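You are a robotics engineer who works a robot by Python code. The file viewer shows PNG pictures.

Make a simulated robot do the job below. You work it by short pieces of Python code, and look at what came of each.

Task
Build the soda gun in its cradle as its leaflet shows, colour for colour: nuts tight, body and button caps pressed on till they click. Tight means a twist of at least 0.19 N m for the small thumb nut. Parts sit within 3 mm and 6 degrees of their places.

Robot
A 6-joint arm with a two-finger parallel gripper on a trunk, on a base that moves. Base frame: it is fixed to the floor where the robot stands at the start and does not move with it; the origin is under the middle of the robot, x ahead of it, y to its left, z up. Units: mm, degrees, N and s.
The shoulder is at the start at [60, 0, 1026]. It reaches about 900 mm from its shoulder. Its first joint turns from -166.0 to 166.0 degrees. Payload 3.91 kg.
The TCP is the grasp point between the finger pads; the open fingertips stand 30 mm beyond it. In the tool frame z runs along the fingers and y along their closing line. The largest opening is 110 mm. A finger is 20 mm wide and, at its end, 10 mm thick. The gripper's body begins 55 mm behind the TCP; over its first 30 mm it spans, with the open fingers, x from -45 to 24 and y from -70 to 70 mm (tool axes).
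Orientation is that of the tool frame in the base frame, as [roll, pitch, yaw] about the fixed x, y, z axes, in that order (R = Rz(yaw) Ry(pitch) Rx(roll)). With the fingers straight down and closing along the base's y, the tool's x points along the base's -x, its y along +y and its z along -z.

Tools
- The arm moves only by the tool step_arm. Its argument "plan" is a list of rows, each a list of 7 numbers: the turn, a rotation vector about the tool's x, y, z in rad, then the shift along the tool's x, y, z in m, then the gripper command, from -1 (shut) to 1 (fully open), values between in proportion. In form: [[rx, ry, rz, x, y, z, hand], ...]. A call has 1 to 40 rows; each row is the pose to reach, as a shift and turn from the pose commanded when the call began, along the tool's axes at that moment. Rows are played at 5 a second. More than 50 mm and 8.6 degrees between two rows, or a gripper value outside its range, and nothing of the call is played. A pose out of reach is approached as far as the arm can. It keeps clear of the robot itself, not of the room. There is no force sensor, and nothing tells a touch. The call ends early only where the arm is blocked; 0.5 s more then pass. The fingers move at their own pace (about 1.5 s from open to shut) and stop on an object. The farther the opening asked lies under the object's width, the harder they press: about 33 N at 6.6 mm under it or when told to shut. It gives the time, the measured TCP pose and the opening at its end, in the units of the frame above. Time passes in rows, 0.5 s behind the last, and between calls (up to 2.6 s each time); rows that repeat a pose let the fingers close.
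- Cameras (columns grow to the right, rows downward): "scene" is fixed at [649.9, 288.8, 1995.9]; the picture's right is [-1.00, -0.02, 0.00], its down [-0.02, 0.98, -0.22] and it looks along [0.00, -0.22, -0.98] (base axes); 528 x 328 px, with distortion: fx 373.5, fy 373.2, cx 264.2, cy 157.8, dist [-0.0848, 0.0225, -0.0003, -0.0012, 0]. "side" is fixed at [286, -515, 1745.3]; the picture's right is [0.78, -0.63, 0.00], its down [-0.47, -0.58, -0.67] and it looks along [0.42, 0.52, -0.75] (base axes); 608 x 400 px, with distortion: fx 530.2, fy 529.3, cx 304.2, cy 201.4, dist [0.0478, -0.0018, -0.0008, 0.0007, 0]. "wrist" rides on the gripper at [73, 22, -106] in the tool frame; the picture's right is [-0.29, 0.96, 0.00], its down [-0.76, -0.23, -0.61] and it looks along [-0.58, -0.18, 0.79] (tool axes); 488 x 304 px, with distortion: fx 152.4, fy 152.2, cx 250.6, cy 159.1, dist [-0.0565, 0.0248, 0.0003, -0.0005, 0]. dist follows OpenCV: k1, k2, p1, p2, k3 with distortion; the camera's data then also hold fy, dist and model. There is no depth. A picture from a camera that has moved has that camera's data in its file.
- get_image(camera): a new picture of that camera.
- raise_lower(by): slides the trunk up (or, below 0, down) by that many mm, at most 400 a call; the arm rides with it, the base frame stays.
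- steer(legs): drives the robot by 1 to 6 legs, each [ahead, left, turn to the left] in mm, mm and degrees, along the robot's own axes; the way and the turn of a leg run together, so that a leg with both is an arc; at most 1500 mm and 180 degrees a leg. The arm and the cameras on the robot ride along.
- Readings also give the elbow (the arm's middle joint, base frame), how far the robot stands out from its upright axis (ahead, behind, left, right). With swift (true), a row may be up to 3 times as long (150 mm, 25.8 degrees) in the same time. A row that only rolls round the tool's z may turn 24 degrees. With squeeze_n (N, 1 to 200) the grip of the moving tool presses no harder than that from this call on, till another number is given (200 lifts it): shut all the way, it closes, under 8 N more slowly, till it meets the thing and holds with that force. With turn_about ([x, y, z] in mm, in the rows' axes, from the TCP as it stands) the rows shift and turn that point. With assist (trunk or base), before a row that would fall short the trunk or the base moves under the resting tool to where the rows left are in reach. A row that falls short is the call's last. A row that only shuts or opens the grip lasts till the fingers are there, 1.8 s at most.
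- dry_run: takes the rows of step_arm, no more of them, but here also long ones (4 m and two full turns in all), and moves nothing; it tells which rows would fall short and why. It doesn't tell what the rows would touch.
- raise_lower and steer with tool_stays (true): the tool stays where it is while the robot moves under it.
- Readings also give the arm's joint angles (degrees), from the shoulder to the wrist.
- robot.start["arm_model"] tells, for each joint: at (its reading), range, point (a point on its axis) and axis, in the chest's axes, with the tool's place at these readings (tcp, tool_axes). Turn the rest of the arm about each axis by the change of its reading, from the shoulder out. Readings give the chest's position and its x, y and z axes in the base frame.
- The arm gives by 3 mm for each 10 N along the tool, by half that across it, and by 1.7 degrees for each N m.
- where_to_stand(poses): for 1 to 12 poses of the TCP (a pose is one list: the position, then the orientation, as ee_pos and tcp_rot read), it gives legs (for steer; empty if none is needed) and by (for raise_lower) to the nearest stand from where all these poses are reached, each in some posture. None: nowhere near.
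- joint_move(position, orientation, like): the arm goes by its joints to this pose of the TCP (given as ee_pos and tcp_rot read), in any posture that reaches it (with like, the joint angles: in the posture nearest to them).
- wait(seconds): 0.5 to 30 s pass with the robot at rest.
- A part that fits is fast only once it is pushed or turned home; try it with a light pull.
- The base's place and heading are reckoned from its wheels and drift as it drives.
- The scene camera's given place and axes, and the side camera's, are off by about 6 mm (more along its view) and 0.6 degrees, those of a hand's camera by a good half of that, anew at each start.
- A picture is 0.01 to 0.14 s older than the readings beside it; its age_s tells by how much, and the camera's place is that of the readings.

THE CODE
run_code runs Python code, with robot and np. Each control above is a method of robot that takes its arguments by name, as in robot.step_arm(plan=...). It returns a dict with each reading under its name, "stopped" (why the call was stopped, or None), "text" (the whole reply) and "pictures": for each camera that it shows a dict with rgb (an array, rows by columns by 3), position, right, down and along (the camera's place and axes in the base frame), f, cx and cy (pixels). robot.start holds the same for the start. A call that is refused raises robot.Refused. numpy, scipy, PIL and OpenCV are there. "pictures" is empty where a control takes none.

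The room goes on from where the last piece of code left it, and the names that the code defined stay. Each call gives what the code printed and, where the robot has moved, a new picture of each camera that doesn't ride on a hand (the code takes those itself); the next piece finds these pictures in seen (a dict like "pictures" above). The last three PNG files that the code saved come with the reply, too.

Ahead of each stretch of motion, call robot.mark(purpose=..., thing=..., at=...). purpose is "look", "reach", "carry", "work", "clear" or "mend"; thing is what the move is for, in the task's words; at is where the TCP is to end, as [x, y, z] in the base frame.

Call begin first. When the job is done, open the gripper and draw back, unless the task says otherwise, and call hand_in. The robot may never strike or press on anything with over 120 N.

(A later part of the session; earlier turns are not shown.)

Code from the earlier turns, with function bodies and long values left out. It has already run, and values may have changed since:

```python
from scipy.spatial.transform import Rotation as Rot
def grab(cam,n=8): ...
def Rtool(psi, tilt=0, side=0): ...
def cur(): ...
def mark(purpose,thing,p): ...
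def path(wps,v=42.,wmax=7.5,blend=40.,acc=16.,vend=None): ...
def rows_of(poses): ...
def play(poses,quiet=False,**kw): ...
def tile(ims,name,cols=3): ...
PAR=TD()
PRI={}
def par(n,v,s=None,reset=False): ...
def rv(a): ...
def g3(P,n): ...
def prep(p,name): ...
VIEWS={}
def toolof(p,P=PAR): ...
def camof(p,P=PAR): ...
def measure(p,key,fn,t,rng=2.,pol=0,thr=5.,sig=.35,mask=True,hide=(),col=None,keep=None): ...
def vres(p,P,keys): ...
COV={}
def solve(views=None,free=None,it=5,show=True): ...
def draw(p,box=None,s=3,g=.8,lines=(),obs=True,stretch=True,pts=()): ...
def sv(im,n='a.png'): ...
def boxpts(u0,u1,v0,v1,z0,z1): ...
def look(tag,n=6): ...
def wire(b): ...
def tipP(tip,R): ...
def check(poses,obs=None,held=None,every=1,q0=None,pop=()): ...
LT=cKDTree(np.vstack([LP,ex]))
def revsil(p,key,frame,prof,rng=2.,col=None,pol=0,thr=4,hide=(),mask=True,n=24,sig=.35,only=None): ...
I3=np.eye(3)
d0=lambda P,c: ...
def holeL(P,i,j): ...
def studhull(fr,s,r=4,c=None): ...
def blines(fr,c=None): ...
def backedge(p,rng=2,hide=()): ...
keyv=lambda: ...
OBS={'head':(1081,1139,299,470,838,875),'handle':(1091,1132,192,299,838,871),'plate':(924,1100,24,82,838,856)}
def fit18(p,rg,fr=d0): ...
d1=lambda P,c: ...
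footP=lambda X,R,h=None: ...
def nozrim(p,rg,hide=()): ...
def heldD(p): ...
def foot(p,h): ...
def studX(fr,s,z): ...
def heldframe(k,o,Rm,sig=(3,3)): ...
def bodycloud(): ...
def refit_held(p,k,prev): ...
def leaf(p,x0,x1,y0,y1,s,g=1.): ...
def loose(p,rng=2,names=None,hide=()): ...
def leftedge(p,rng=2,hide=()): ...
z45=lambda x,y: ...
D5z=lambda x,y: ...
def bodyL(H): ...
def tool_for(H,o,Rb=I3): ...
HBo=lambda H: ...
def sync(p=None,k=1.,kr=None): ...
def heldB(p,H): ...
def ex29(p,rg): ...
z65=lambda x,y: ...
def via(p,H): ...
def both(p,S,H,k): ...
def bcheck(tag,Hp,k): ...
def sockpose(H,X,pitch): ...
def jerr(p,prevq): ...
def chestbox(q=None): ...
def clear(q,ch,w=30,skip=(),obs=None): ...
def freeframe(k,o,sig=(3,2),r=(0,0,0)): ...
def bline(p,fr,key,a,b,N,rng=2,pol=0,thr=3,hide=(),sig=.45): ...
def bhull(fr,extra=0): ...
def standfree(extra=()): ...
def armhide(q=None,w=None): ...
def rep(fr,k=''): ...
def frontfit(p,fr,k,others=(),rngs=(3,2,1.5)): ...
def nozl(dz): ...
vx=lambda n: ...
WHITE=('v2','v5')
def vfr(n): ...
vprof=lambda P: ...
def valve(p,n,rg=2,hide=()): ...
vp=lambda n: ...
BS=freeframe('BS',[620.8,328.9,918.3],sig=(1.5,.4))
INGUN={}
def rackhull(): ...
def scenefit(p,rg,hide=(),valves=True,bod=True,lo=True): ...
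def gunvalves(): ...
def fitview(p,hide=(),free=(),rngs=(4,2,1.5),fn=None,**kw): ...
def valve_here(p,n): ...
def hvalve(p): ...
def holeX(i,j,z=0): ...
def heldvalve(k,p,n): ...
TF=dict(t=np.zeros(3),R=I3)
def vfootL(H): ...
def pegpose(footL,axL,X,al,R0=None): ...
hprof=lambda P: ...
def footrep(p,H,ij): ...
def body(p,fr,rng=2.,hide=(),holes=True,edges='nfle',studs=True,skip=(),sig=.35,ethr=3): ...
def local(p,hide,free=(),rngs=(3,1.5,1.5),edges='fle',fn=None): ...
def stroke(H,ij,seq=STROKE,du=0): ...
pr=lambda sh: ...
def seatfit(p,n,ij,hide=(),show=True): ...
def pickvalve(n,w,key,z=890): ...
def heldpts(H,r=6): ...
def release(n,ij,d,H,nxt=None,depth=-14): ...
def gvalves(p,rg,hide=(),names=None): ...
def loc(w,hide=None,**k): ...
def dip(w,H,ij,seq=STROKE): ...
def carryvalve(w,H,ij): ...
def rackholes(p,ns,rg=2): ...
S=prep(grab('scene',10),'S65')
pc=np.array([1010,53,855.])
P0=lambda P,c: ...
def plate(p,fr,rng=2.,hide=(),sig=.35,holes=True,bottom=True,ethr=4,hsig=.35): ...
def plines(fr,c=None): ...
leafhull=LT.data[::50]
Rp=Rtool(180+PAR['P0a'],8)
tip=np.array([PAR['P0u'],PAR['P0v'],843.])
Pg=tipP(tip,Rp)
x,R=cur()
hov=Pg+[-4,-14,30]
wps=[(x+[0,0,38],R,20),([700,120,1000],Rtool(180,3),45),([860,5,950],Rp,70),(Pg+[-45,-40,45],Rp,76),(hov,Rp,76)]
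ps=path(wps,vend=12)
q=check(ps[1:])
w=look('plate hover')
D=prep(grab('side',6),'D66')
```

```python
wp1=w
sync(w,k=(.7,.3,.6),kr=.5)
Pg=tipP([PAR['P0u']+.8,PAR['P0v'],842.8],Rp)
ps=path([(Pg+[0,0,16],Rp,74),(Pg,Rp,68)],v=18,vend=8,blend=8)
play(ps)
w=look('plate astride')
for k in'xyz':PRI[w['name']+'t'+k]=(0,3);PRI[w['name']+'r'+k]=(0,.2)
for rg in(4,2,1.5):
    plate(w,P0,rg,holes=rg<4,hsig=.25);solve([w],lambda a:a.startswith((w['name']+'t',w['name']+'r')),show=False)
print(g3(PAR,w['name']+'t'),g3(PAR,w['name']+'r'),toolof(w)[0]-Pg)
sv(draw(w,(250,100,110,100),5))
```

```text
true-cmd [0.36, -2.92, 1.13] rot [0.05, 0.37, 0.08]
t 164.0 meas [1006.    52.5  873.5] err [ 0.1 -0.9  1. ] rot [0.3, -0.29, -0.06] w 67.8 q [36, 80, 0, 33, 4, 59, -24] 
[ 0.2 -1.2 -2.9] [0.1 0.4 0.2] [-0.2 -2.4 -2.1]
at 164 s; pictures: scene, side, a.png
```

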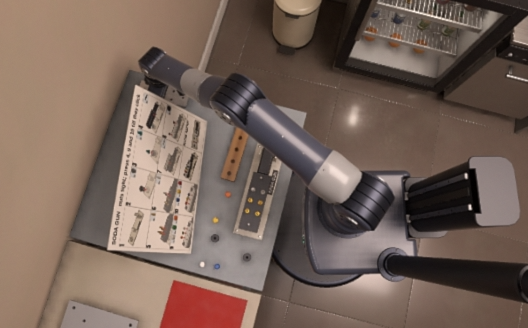

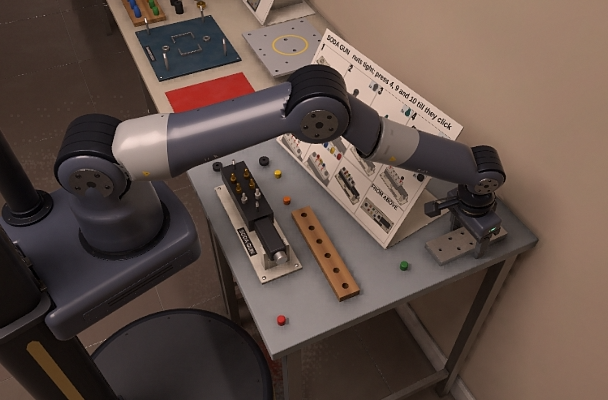

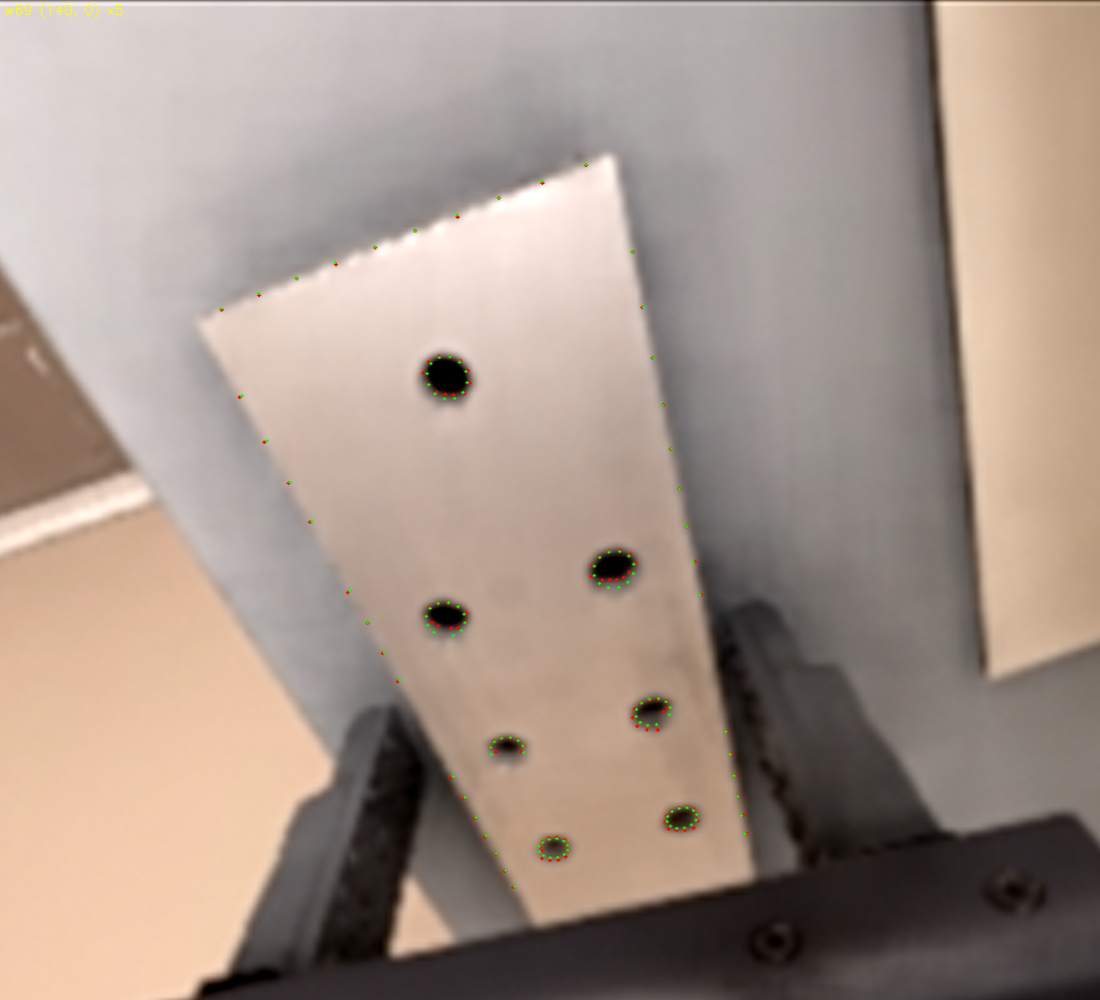

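```python
sync(w,k=(0,.8,.55),kr=0)
play([(Pg,Rp,62),(Pg,Rp,0)])
w=look('plate held');wp2=w
for k in'xyz':PRI[w['name']+'t'+k]=(0,2);PRI[w['name']+'r'+k]=(0,.2)
t,R=toolof(w);o,Rm=P0(PAR,None)
HP=heldframe('Hp',R.T@(o-t)*[1,0,1],R.T@Rm,sig=(3,1.5))
for rg in(4,2,1.5,1.5):
    plate(w,HP,rg,holes=rg<4,hsig=.5,sig=.25);solve([w],lambda a:a.startswith(('Hp')),show=True)
o,Rm=HP(PAR,TF);print(o,np.degrees(Rot.from_matrix(Rm).as_rotvec()),g3(PAR,'Hpt'),g3(PAR,'Hpr'),[round(COV['Hp'+a+b],2) for a in'tr' for b in'xyz'])
print(Rp@Rm)
sv(draw(w,(250,100,110,100),5))
```

```text
true-cmd [-0.17, -2.4, -2.06] rot [0.35, 0.09, 0.13]
t 165.3 meas [1004.8   54.8  873. ] err [-1.1  1.4  0.5] rot [-0.19, -0.3, -0.13] w 56.1 q [36, 80, 0, 34, 4, 58, -24] 
w70:0.11/43
w70:0.24/112
w70:0.28/107
w70:0.26/106
[-1.3 -0.1 19. ] [ 123.8 -123.7   -9.5] [ 0.1 -0.2  2. ] [ 0.6 -1.2 -0.2] [np.float64(0.08), np.float64(0.06), np.float64(0.16), np.float64(0.2), np.float64(0.46), np.float64(0.08)]
[[ 0.  1. -0.]
 [-1.  0.  0.]
 [ 0.  0.  1.]]
at 165 s; pictures: scene, side, a.png
```

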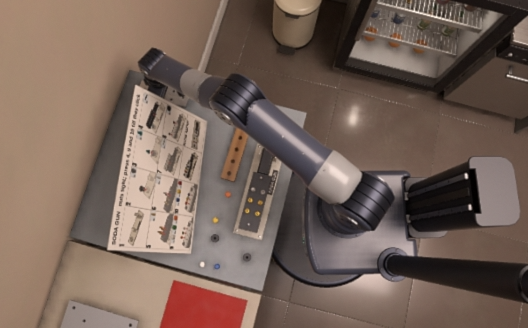

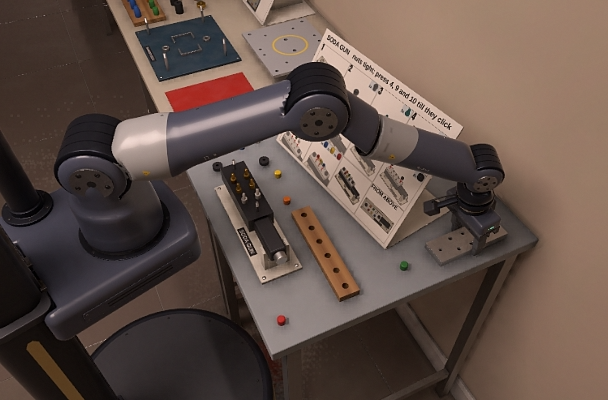

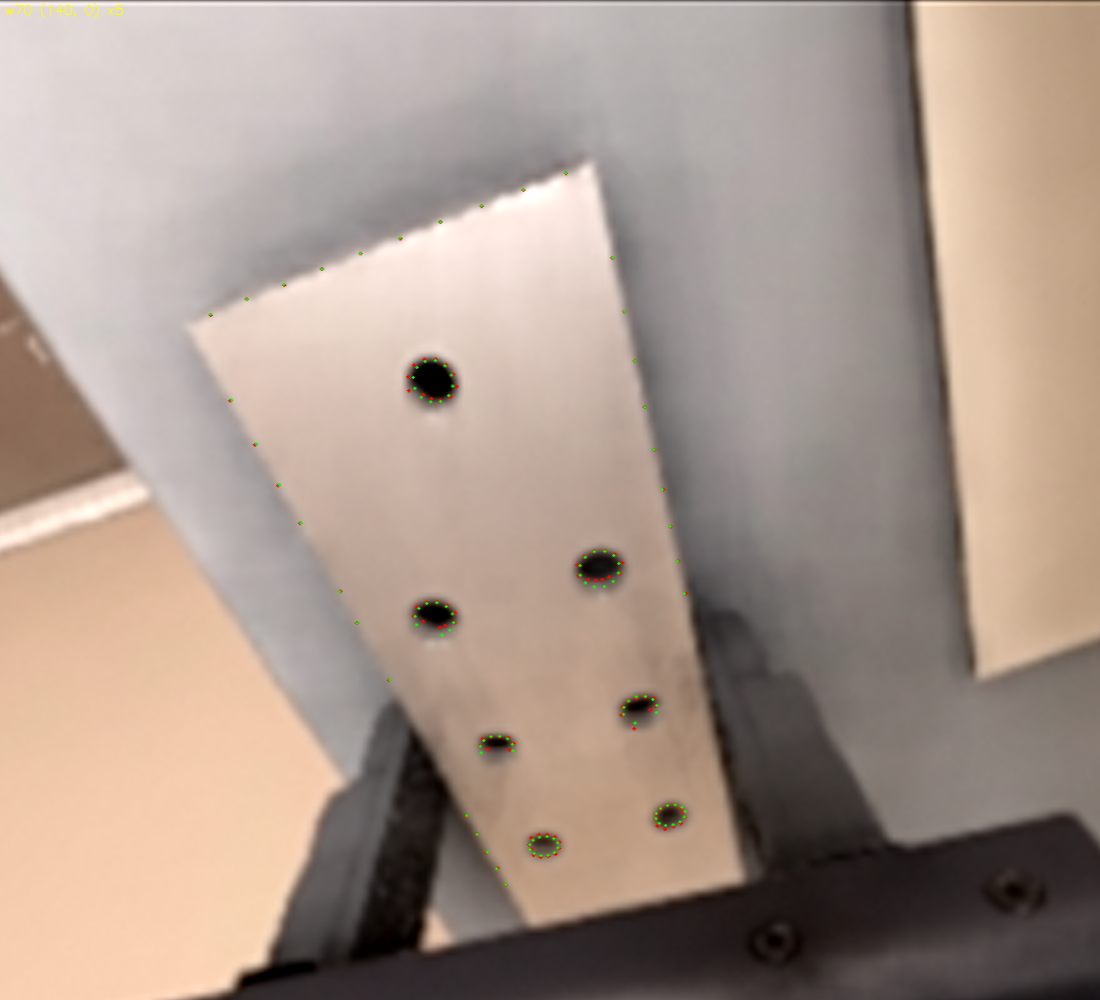

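```python
def plate2(p,fr,rng=2.,hide=(),sig=.25,hsig=.3,**k):
    n=plate(p,fr,rng,hide,sig,hsig=hsig,**k);c=camof(p);o,Rm=fr(PAR,c);d=Rm.T@(c['position']-o)
    for key in [k for k in p['obs'] if k[:2] in('ph','ps')]:
        ob=p['obs'][key];X=(ob['fn'](PAR,c,ob['t'])-o)@Rm;ctr=(ob['fn'](PAR,c,np.array([0,np.pi])).mean(0)-o)@Rm
        e=(d-ctr);obl=np.hypot(e[0],e[1])/e[2];e=e[:2]/np.linalg.norm(e[:2]);cs=np.c_[np.cos(ob['t']),np.sin(ob['t'])]@e
        m=cs>(-.3 if obl>.25 else -2)
        if m.sum()==0: p['obs'].pop(key);continue
        for a in('t','uv','n'): ob[a]=ob[a][m]
    return n
for it in range(3):
    plate2(wp1,P0,1.5);plate2(w,HP,1.5)
    solve([wp1,w],lambda a:a.startswith(('Hp','p_hr','p_sr',wp1['name']+'t',wp1['name']+'r')),show=True)
o,Rm=HP(PAR,TF);print(o.round(2).tolist(),g3(PAR,'Hpr').round(2).tolist(),PAR['p_hr'],PAR['p_sr'])
def platepose(H,dz,d=(0,0),rot=(0,0,0),Bf=None):
    """tool pose with the plate's underside dz over the head; the plate's y axis is turned to -v..."""
    o,Rm=H(PAR,TF);ob,Rb=(Bf or BS)(PAR,None);Rw=rv(list(rot))@Rb@FLIP
    R=Rw@Rm.T;X=ob+Rb@[d[0],d[1],dz+PAR['p_t']];return X-R@o,R
for FLIP in(I3,rv([0,0,180])):
    ph,Rh=platepose(HP,36);print(ph,Rh[:,0])
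    if Rh[1,0]<0: break
PL=(lambda o,Rm:np.vstack([np.linspace(a,b,8) for l in wire(boxpts(-28,28,-85,85,-14,0)) for a,b in zip(l[:-1],l[1:])])@Rm.T+o)(*HP(PAR,TF))
x,R=cur()
wps=[(x+[0,-2,22],R,0),(x+[-35,-35,55],R,0),([850,10,970],Rtool(186,8),0),([700,170,1015],Rtool(235,8),0),(ph+[8,-12,22],Rh,0),(ph,Rh,0)]
ps=path(wps,vend=9,acc=12,v=38);OB={k:v for k,v in OBS.items() if k!='plate'}
check(ps,obs=OB,held=PL);check(ps[3:],obs=OB,held=PL,pop=('Theld','Tfing'))
```

```text
w68:0.09/112 w70:0.11/81
w68:0.09/111 w70:0.13/82
w68:0.09/112 w70:0.13/82
[-1.28, -0.07, 18.64] [0.34, -0.43, -0.18] 3.7423565026717043 3.1204842995780075
[621.9 325.8 985.2] [-0.  -1.  -0.1]
21 rows; max dq 9 qmin [13.0, 19.0, 0.0, 33.0, 4.0, 31.0, -102.0] qmax [46.0, 80.0, 0.0, 128.0, 16.0, 61.0, -24.0] end [13.0, 22.0, 0.0, 128.0, 16.0, 31.0, -102.0]
   Theld:9@0 Tfing:11@0 v4fing:15@20 v2held:15@20 v5held:15@20 v6fing:15@20 v1held:15@20
18 rows; max dq 12 qmin [13.0, 19.0, 0.0, 47.0, 4.0, 31.0, -102.0] qmax [46.0, 69.0, 0.0, 128.0, 16.0, 58.0, -30.0] end [13.0, 22.0, 0.0, 128.0, 16.0, 31.0, -102.0]
   v4fing:15@17 v2held:15@17 v5held:15@17 v6fing:15@17 v1held:15@17 s2held:15@17 v3held:15@17
at 165 s; pictures: none, as the robot has not moved
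```

```python
check(ps,obs={'green':OBS['green'],'rack':OBS['rack']},held=PL,pop=('Theld','Tfing'))
mark('carry','plate',platepose(HP,0)[0])
play(ps)
OBS.pop('plate')
w=look('plate over');wp3=w;D=prep(grab('side',8),'D67')
c=camof(w)
sv(draw(w,None,4,lines=plines(HP,c)+blines(BS)[:12]));sv(draw(D,(holeX(0,0,5),46,40),10,lines=plines(HP,c)[:12]),'b.png')
```

```text
21 rows; max dq 9 qmin [13.0, 19.0, 0.0, 33.0, 4.0, 31.0, -102.0] qmax [46.0, 80.0, 0.0, 128.0, 16.0, 61.0, -24.0] end [13.0, 22.0, 0.0, 128.0, 16.0, 31.0, -102.0]
   Lheld:21@8 Lcam:26@0 Lpalm:26@1 Lwrist:30@0 Lfore:37@0 Lflange:42@0 greenheld:45@2
t 170.4 meas [622.7 326.8 984.8] err [ 0.8  1.  -0.4] rot [-0.08, -0.2, -0.19] w 56.1 q [13, 22, 0, 128, 16, 31, -102]
at 170 s; pictures: scene, side, a.png, b.png
```

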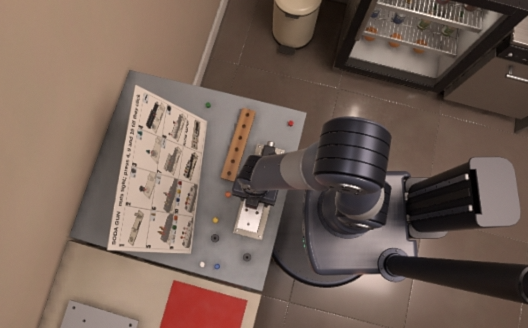

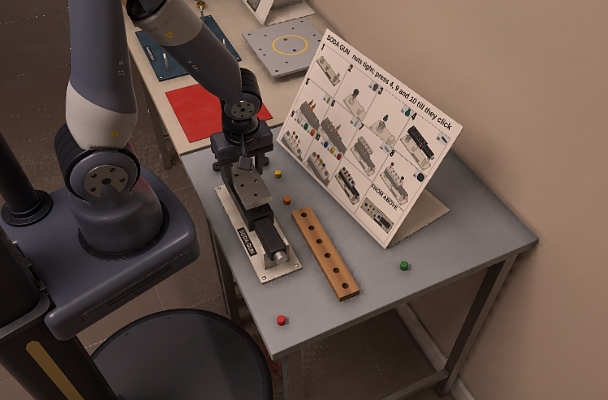

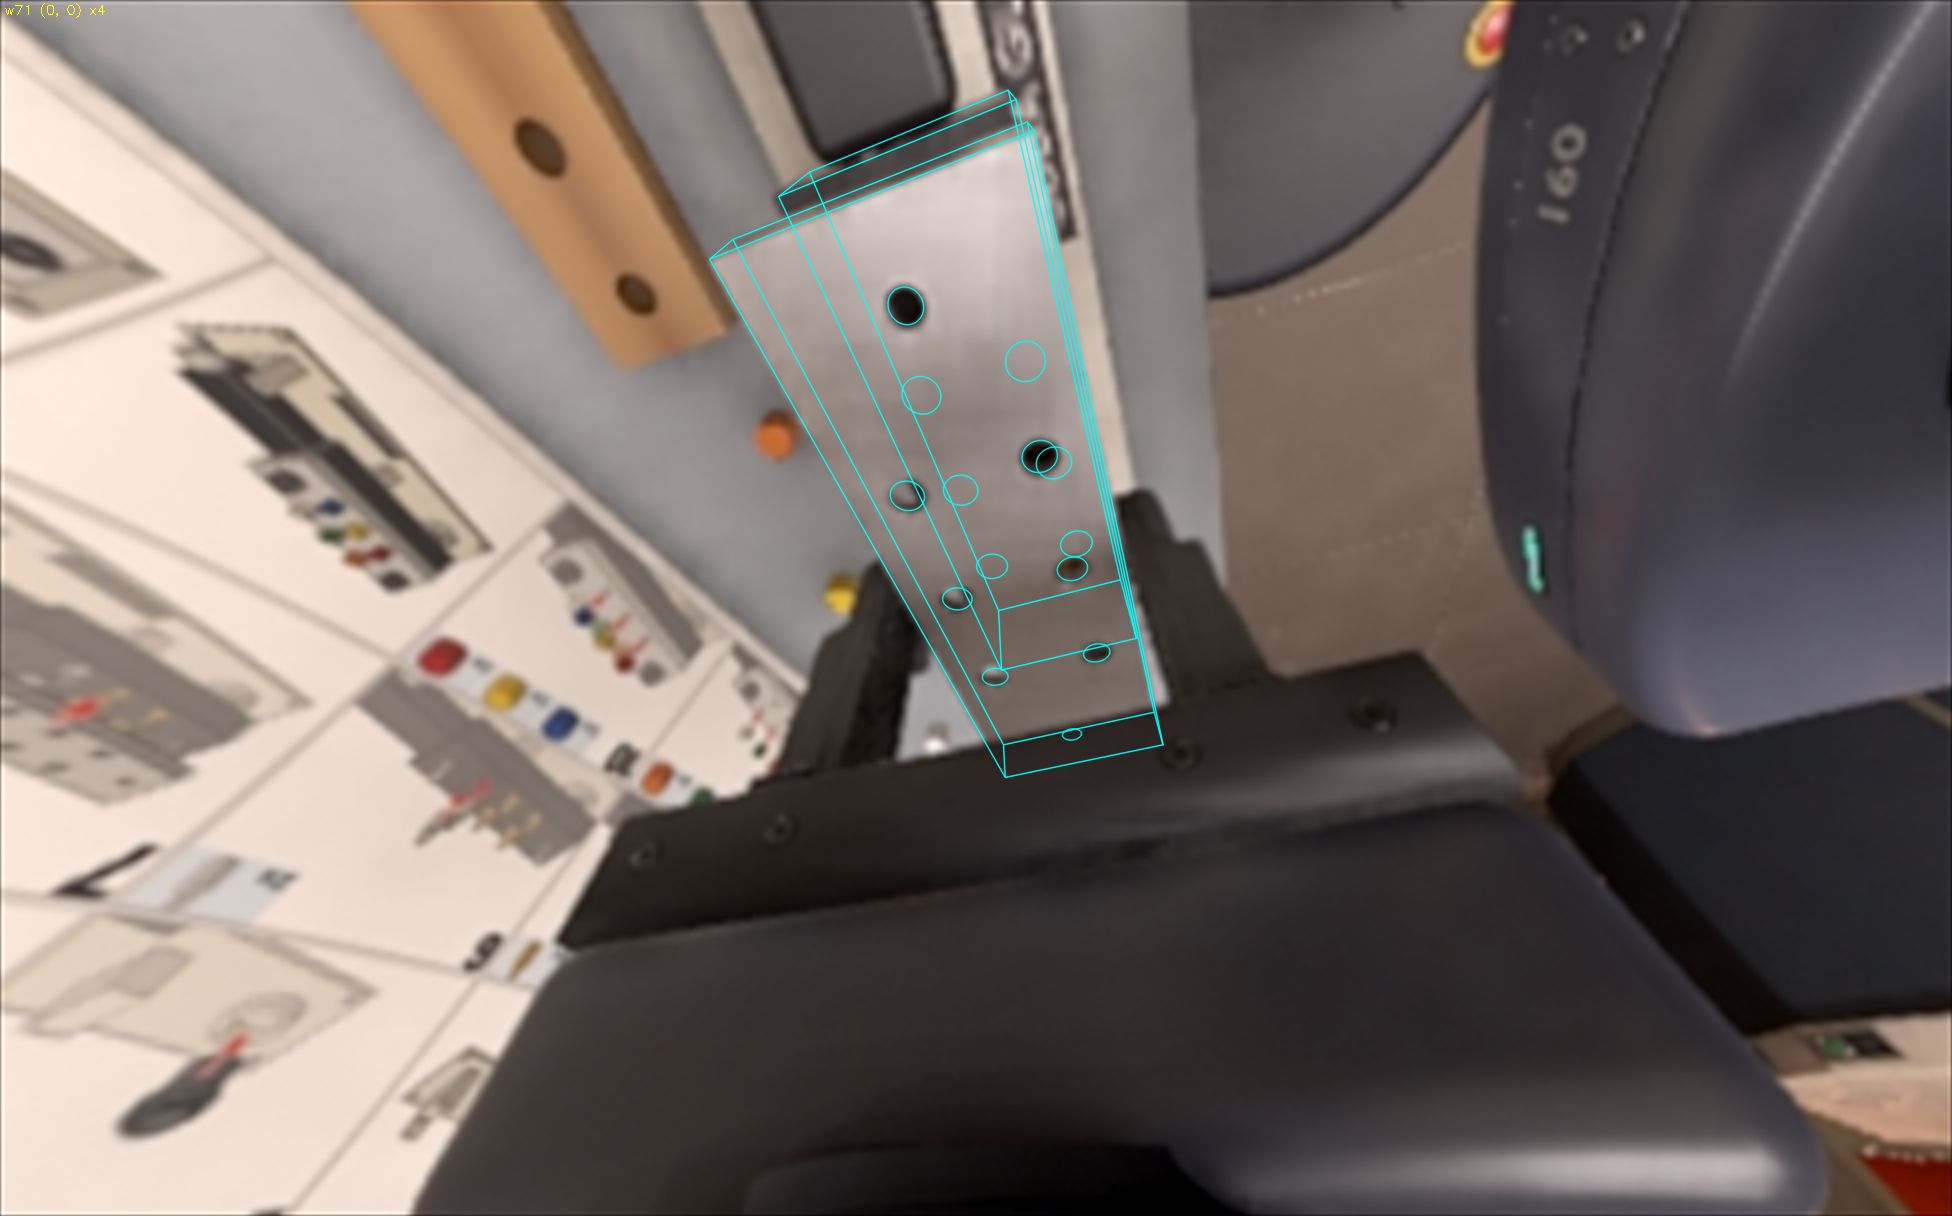

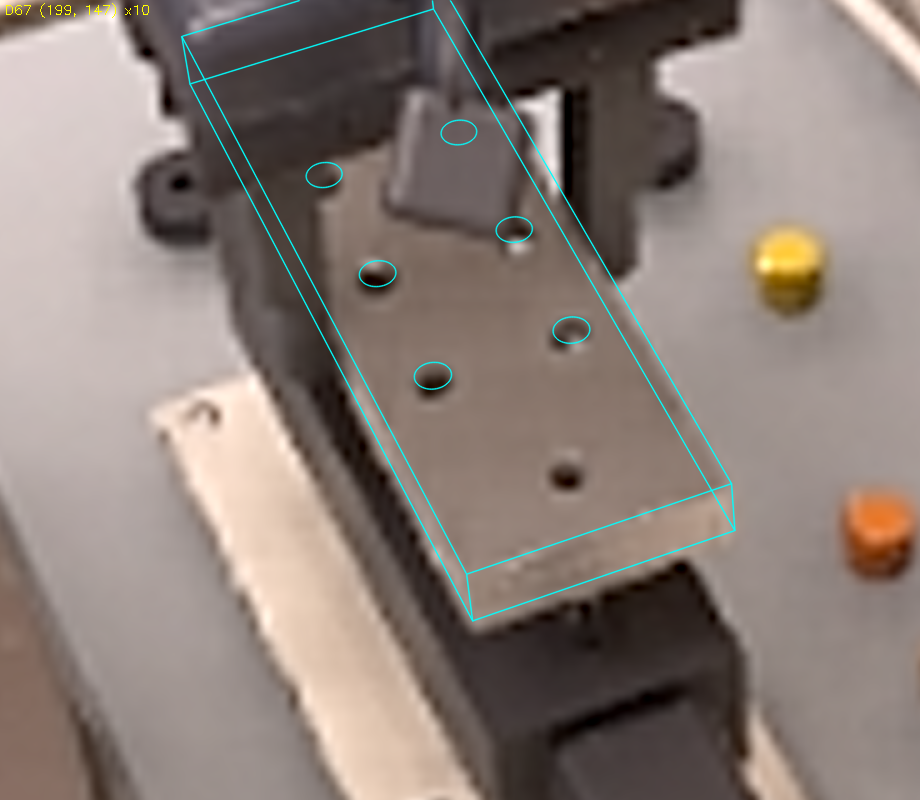

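```python
BN=freeframe('BN',g3(PAR,'BSt'),sig=(1.5,.5),r=g3(PAR,'BSr'))
def gv2(p,rg,fr,hide=(),names=None):
    global BS
    old=BS;BS_=fr
    for n,ij in INGUN.items():
        if (names is not None and n not in names) or n in WHITE: continue
        f2=lambda P,c,ij=ij:(lambda o,Rm:(o+Rm@holeL(P,*ij),Rm))(*fr(P,c))
        pf=lambda P:[(4,P['g_r'],P['g_sh'],P['g_r']),(P['g_sh'],P['g_sr'],P['g_top'],P['g_sr'])]
        oth=[h for m,h in zip(INGUN,gunvalves()) if m!=n]
        revsil(p,'G'+n,f2,pf,min(rg,2),[1,.3,-1.3],thr=3,hide=list(hide)+oth,n=16,sig=.45);p['obs'].pop('G'+n+'_00',None)
def rackedges(p,rg): pass
res={}
for nm in('w62','w63','w66','w67'):
    p=VIEWS[nm];p['obs']={};k='B'+nm;fr=freeframe(k,g3(PAR,'BSt'),sig=(1.5,.4),r=g3(PAR,'BSr'))
    PRI[k+'tz']=(PAR['BStz'],.2);PRI[k+'rx']=(PAR['BSrx'],.1)
    for rg in(3,1.5,1.5):
        scenefit(p,rg,hvalve(p),bod=False);body(p,fr,rg,studs=False,holes=False,hide=hvalve(p)+gunvalves());gv2(p,rg,fr,hvalve(p))
        solve([p],lambda a:a.startswith((nm+'t',nm+'r',k)),show=False)
    print(nm,g3(PAR,k+'t').round(2).tolist(),g3(PAR,k+'r').round(2).tolist(),[round(COV[k+a],2) for a in('tx','ty','rz')])
sv(draw(w,(222,40,60,40),12,obs=False,g=.6))
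```

```text
w62 [620.97, 328.88, 917.15] [0.18, 0.24, -0.11] [np.float64(0.17), np.float64(0.18), np.float64(0.14)]
w63 [621.29, 328.75, 917.15] [0.19, 0.38, -0.06] [np.float64(0.16), np.float64(0.16), np.float64(0.13)]
w66 [621.44, 328.74, 917.12] [0.18, 0.49, -0.18] [np.float64(0.21), np.float64(0.19), np.float64(0.17)]
w67 [621.93, 328.73, 917.11] [0.18, 0.54, 0.06] [np.float64(0.2), np.float64(0.17), np.float64(0.15)]
at 170 s; pictures: a.png
```

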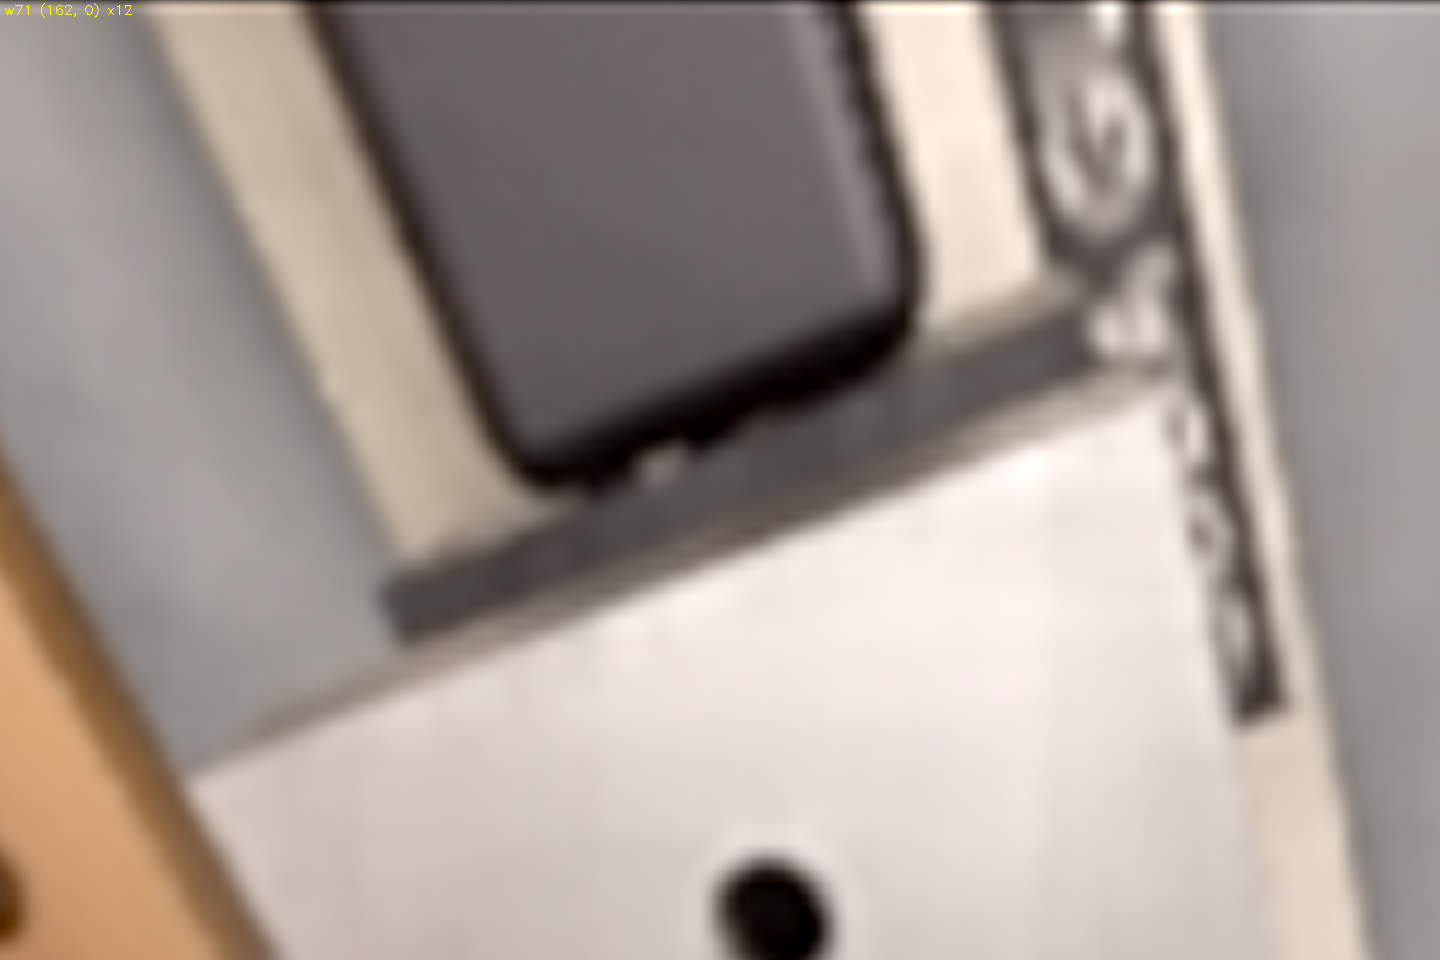

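```python
for k,v,s in(('tx',621.8,.5),('ty',328.75,.3),('tz',917.05,.2),('rx',.18,.1),('ry',.4,.25),('rz',0.,.2)): par('BS'+k,v,s,True)
def phull(p,H=None): 
    o,Rm=(H or HP)(PAR,camof(p));return boxpts(-28,28,-85,85,-14,0)@Rm.T+o
def handleedges(p,rg,hide=()):
    if 'h_hw' not in PAR: par('h_hw',20,1.,True)
    W=lambda P,c,L:(lambda o,Rm:L@Rm.T+o)(*BS(P,c));c=camof(p);o,Rm=BS(PAR,c);d=Rm.T@(c['position']-o);n=0
    for s in(-1,1):
        z=-6 if s*d[0]<20 else -33
        n+=measure(p,f'he{s}',lambda P,c,t,s=s,z=z:W(P,c,np.c_[s*P['h_hw']+0*t,t,z+0*t]),np.linspace(-135,-92,14),rg,0,8,.4,hide=hide)
    return n
def headend(p,rg,hide=()):
    W=lambda P,c,L:(lambda o,Rm:L@Rm.T+o)(*BS(P,c))
    measure(p,'bend',lambda P,c,t:W(P,c,np.c_[t,-P['b_hl']+0*t,0*t]),np.r_[np.linspace(-25,-20,4),np.linspace(17,26,7)],rg,0,6,.35)
    measure(p,'bfar',lambda P,c,t:W(P,c,np.c_[P['b_hw']+0*t,t,0*t]),np.linspace(-84,-70,12),min(rg,1.5),0,6,.3,hide=hide)
def fitplate(w,free=('BSt','BSrz','BSry','h_hw','Hp')):
    w['obs']={};n=w['name']
    for k in'xyz':PRI[n+'t'+k]=(0,1.2)
    for rg in(3,1.5,1.5):
        hd=[phull(w)];scenefit(w,rg,hd,bod=False);rackholes(w,['v2','v3'],min(rg,2));headend(w,min(rg,2),hd);handleedges(w,min(rg,2),hd);plate2(w,HP,1.5,bottom=False)
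        solve([w,wp2],lambda a:a.startswith((n+'t',n+'r')+free),show=False)
    o,Rm=HP(PAR,camof(w));ob,Rb=BS(PAR,None)
    print(n,'res %.2f'%np.median(abs(vres(w,PAR,list(w['obs'])))),'dt',g3(PAR,n+'t').round(2).tolist(),'dr',g3(PAR,n+'r').round(2).tolist(),'BS',g3(PAR,'BSt').round(2).tolist(),g3(PAR,'BSr').round(2).tolist(),'hw',round(PAR['h_hw'],2))
    E=[Rb.T@(o+Rm@FLIP.T@[0,s*68,-14]-ob)-[0,s*68,0] for s in(1,-1)];print(' underside at nozzle stud',E[0].round(2).tolist(),'handle stud',E[1].round(2).tolist(),'roll',np.degrees(Rot.from_matrix(Rm@FLIP.T@Rb.T).as_rotvec()).round(2).tolist());return E
for k in 'xyz':
    PRI['Hpt'+k]=(PAR['Hpt'+k],.5);PRI['Hpr'+k]=(PAR['Hpr'+k],.3)
E=fitplate(w)
sv(draw(w,(222,80,110,80),7))
```

```text
w71 res 0.21 dt [-1.41, -1.38, 0.37] dr [-0.1, 0.02, -0.0] BS [621.68, 328.02, 917.05] [0.18, 0.45, -0.15] hw 17.42
 underside at nozzle stud [-0.95, 1.51, 36.11] handle stud [-0.92, 1.51, 36.41] roll [-0.13, -0.57, 0.01]
at 170 s; pictures: a.png
```

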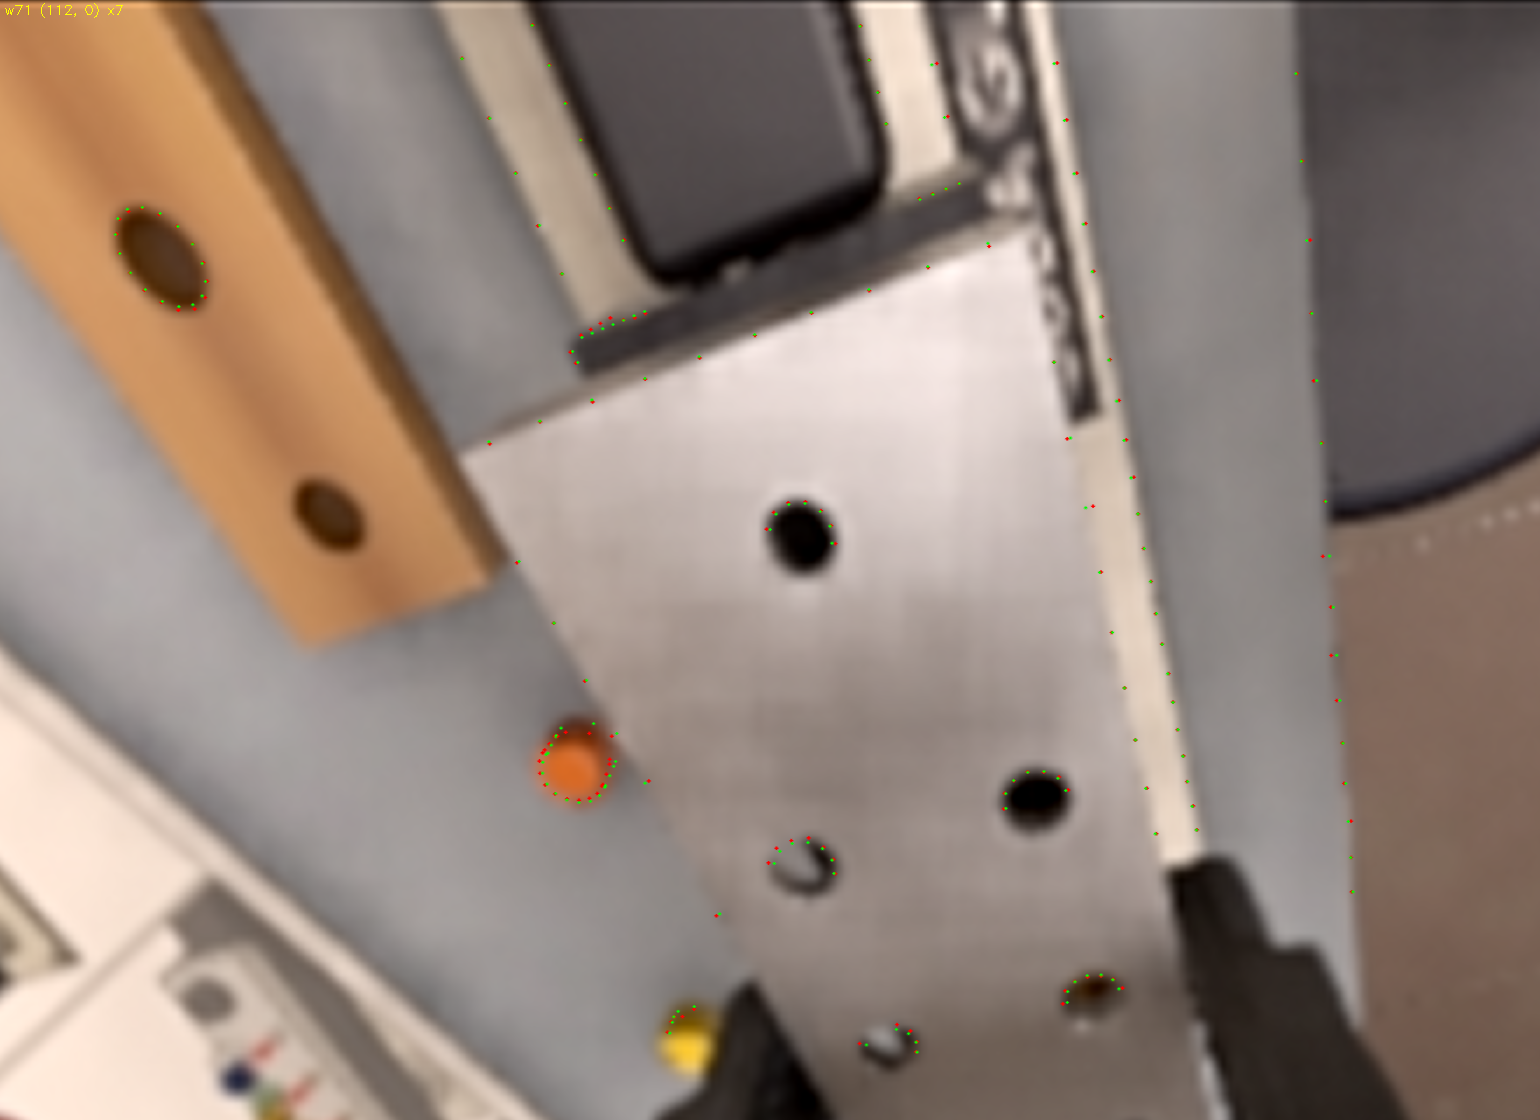

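```python
PAR['BSty']=328.3;PAR['BSry']=.3;PRI['BSty']=(328.5,.3);PRI['h_hw']=(17.4,1.)
sync(w,k=1,kr=.8)
p1,R1=platepose(HP,30.5);play([(p1+[0,0,2],R1,0),(p1,R1,0)])
w=look('plate over2');wp4=w;E=fitplate(w)
D=prep(grab('side',8),'D68')
c=camof(w)
sv(draw(w,(222,80,110,80),7));sv(draw(D,(holeX(0,-1,15),36,30),14,lines=plines(HP,c)[:1]+blines(BS)[:1]),'b.png')
```

```text
true-cmd [-0.88, -0.34, 0.46] rot [-0.19, -0.25, -0.11]
t 171.2 meas [622.8 326.6 978.3] err [ 0.7  2.4 -1.6] rot [-0.01, 0.02, -0.02] w 56.1 q [13, 24, 0, 128, 17, 30, -103] 
w72 res 0.17 dt [-0.44, -2.13, 0.12] dr [-0.09, 0.03, 0.03] BS [621.54, 327.93, 917.05] [0.18, 0.46, -0.1] hw 17.42
 underside at nozzle stud [0.46, 0.81, 29.67] handle stud [0.45, 0.81, 29.9] roll [-0.1, -0.14, -0.0]
at 171 s; pictures: scene, side, a.png, b.png
```

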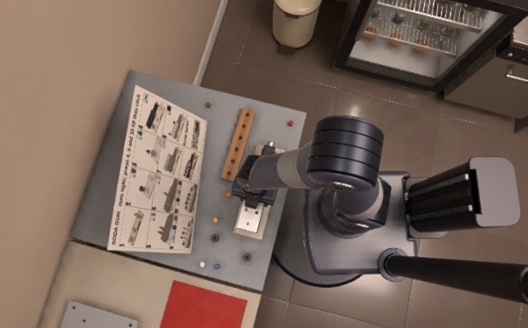

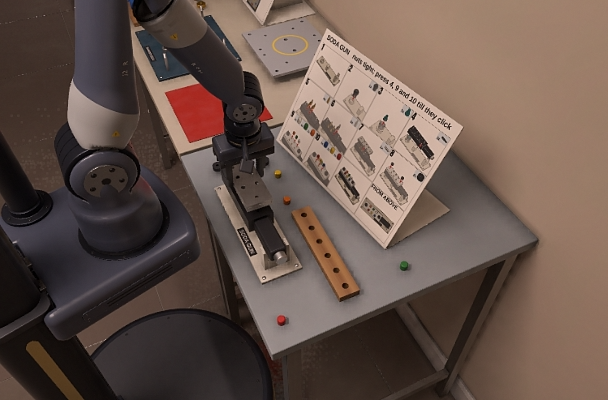

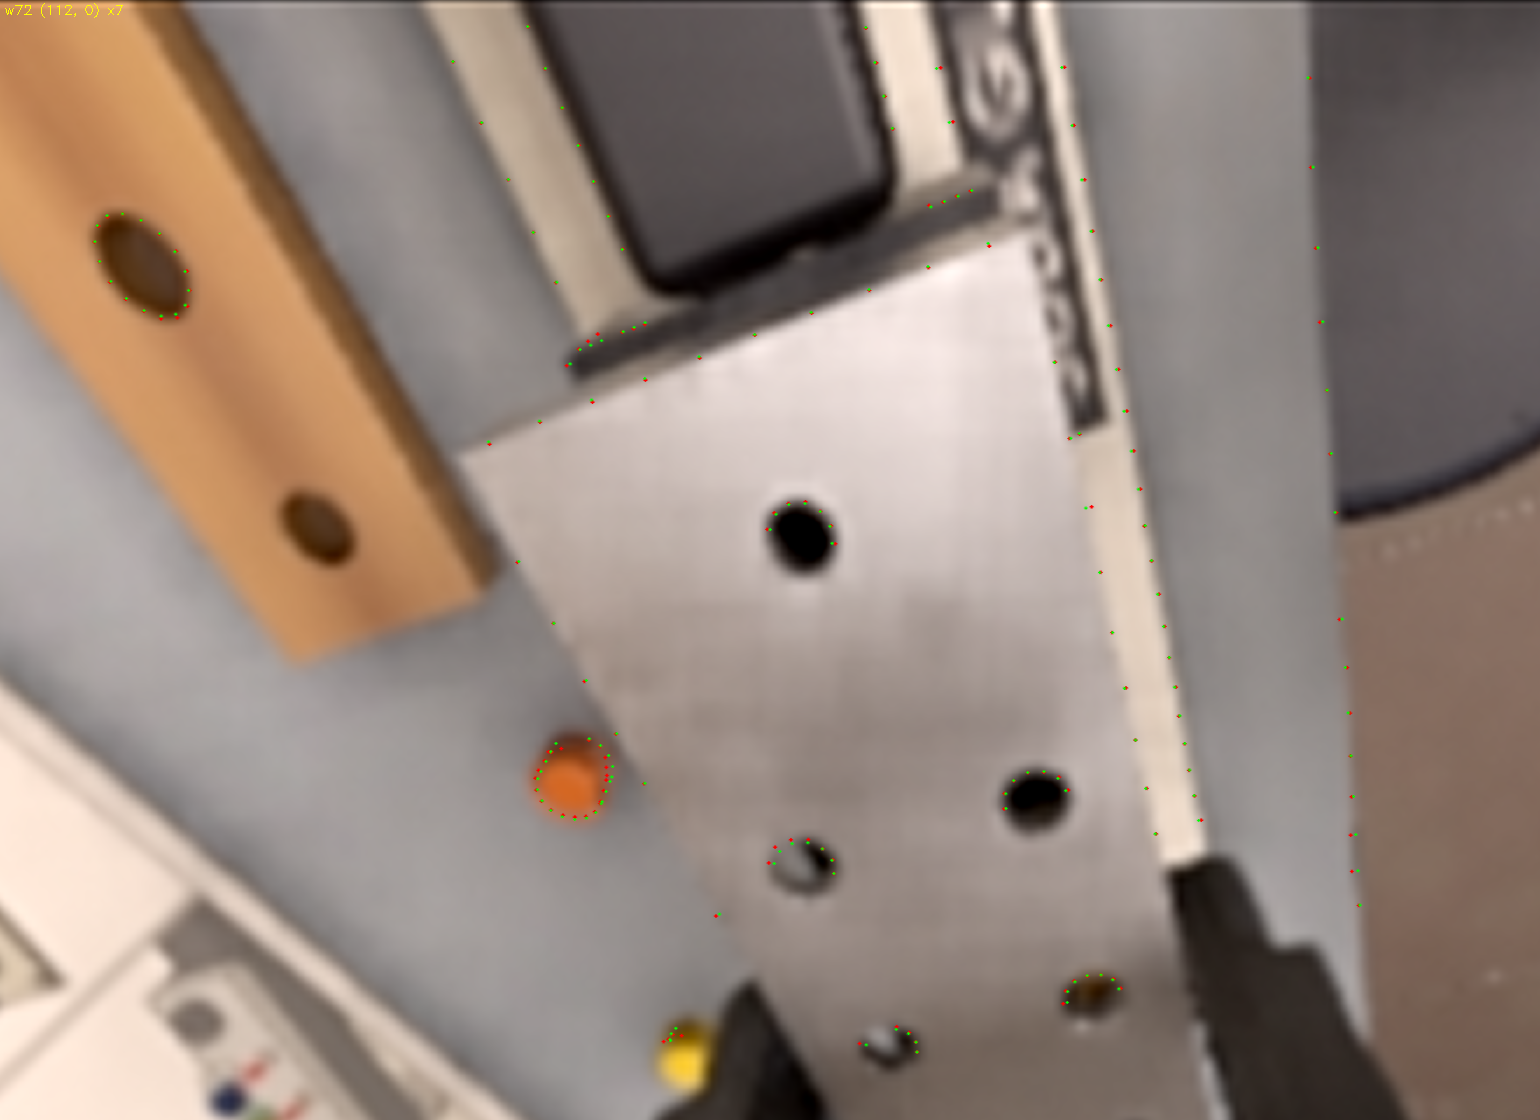

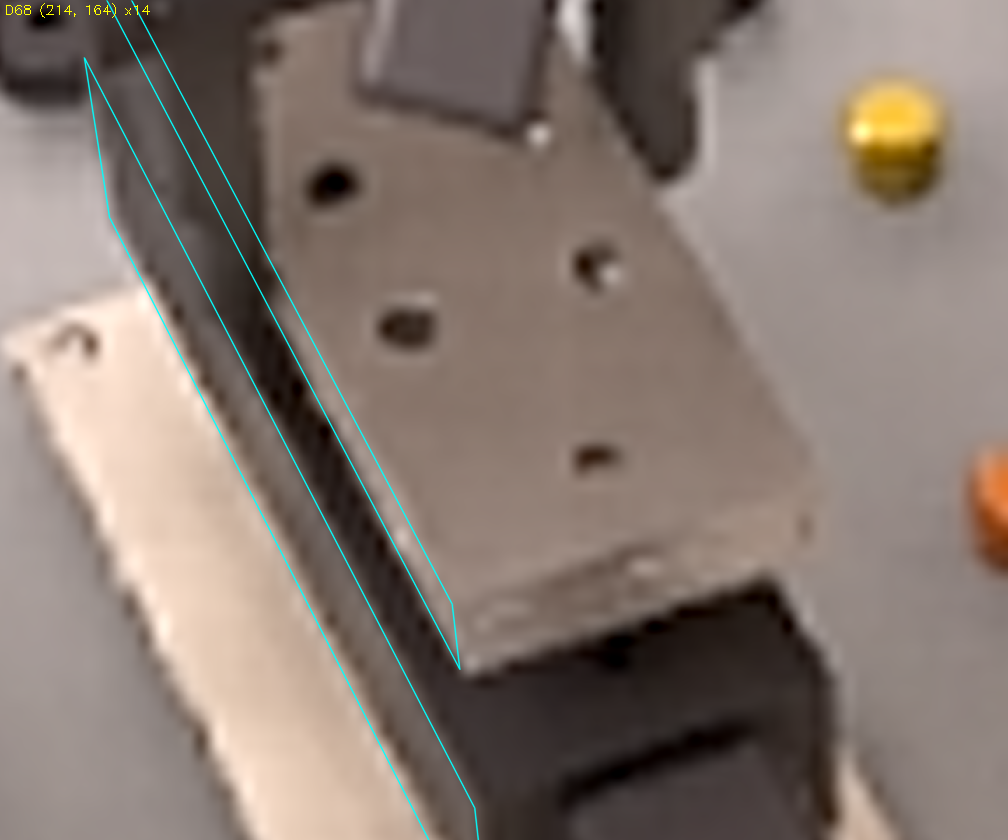

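```python
PAR['BSty']=328.25;PAR['BStx']=621.65
sync(w,k=1,kr=.6)
play([(*platepose(HP,z),0) for z in(28.5,26,23.5,21.5)])
w=look('plate on1');wp5=w;E=fitplate(w)
D=prep(grab('side',8),'D69')
c=camof(w)
sv(draw(w,(222,80,110,80),7))
```

```text
true-cmd [0.4, 0.48, -0.72] rot [-0.02, 0.04, 0.07]
t 172.4 meas [622.7 326.5 970.8] err [ 0.6  2.3 -0.1] rot [0.01, -0.16, 0.01] w 56.1 q [14, 26, 0, 128, 18, 28, -104] 
w73 res 0.17 dt [-0.46, -1.38, 0.74] dr [-0.17, 0.04, -0.08] BS [621.49, 327.28, 917.04] [0.18, 0.47, -0.03] hw 17.38
 underside at nozzle stud [0.06, 1.87, 22.13] handle stud [-0.29, 1.87, 22.28] roll [-0.06, -0.25, -0.15]
at 172 s; pictures: scene, side, a.png
```

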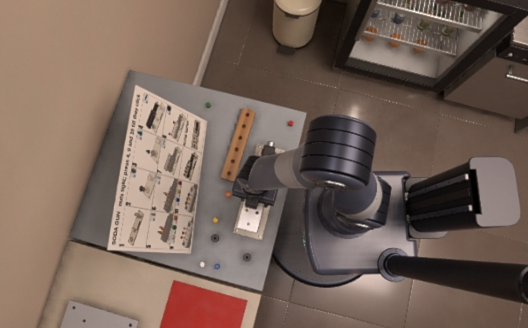

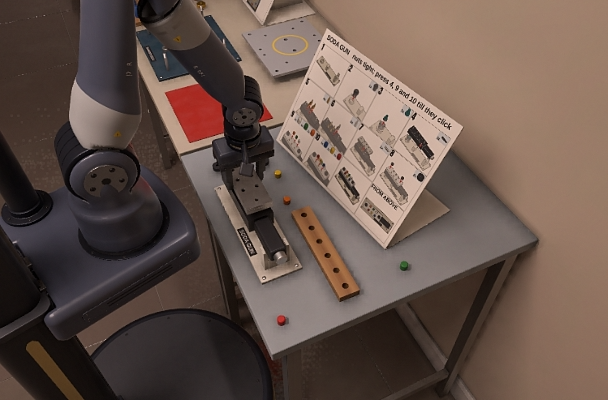

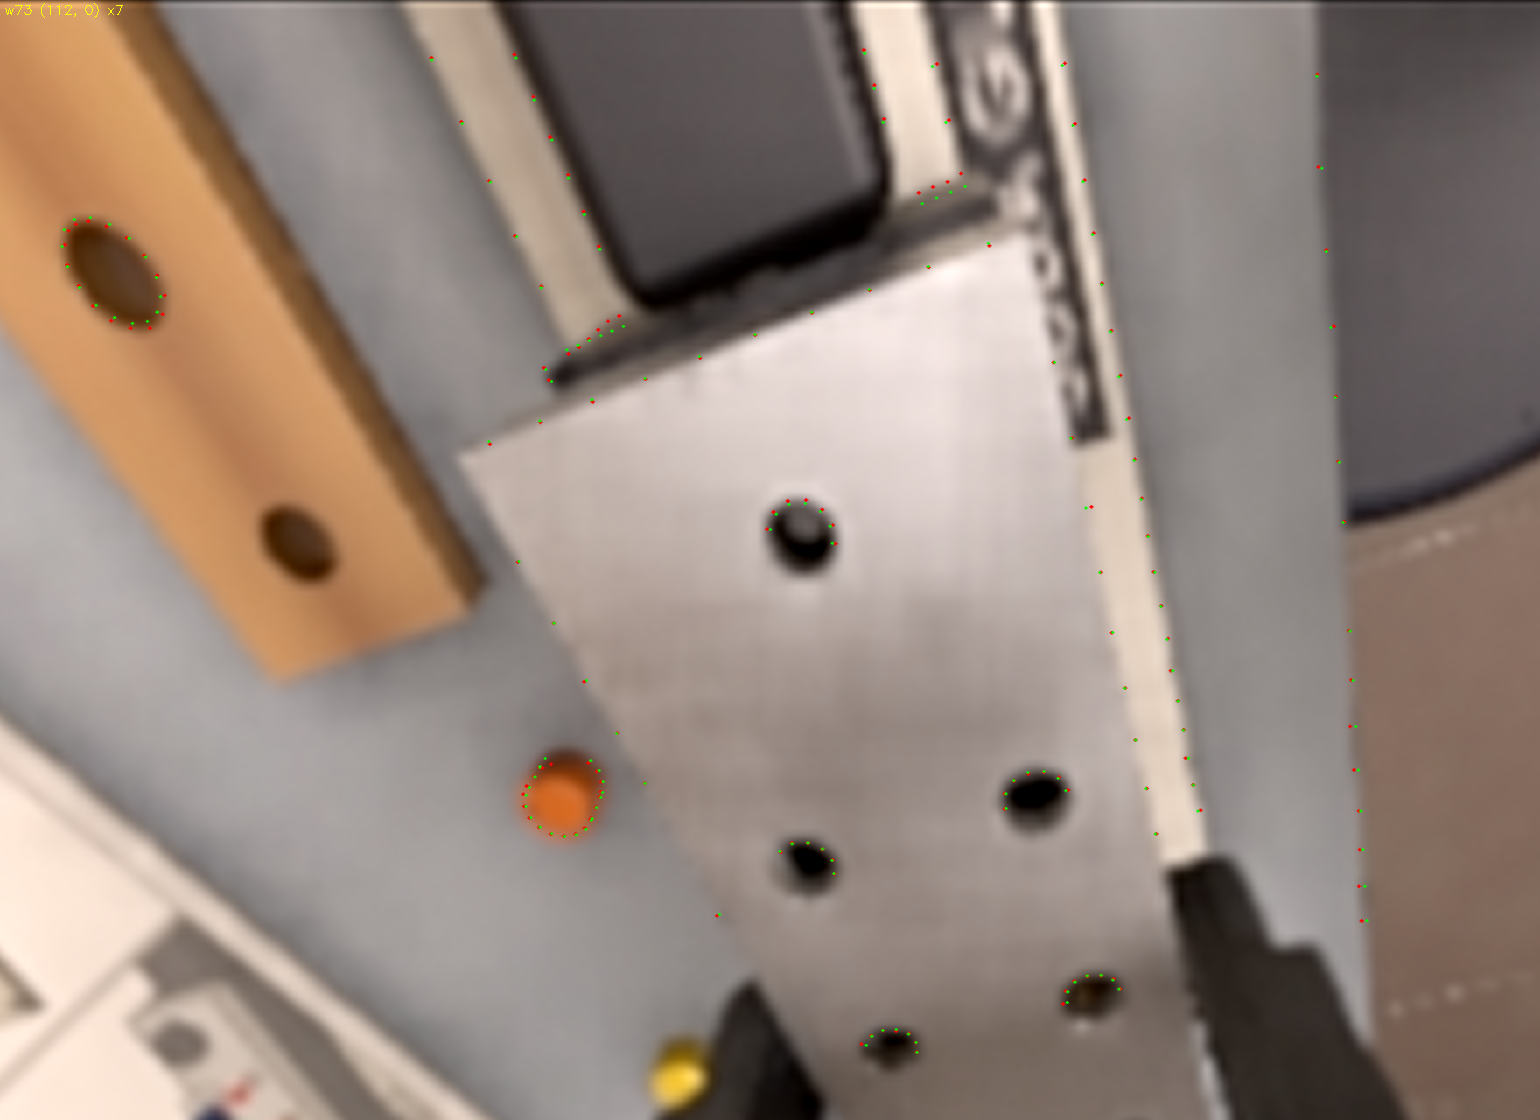

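```python
PAR['BSty']=328.7;PRI['BSty']=(328.7,.05)
x,R=cur();play([(x-[0,0,z],R,0) for z in(3,7,10,13,15.5)])
w=look('plate on2');wp6=w;E=fitplate(w)
sv(draw(w,(222,80,110,80),7,obs=False))
```

```text
t 173.7 meas [623.1 325.2 954. ] err [ 1.   1.1 -1.4] rot [0.01, -0.16, 0.01] w 56.1 q [14, 29, 0, 128, 20, 25, -107] 
w74 res 0.21 dt [-1.01, -1.26, 0.51] dr [-0.1, 0.07, -0.03] BS [621.33, 328.68, 917.0] [0.18, 0.44, -0.08] hw 17.42
 underside at nozzle stud [0.67, -0.67, 5.87] handle stud [0.55, -0.67, 6.04] roll [-0.07, -0.14, -0.05]
at 174 s; pictures: scene, side, a.png
```

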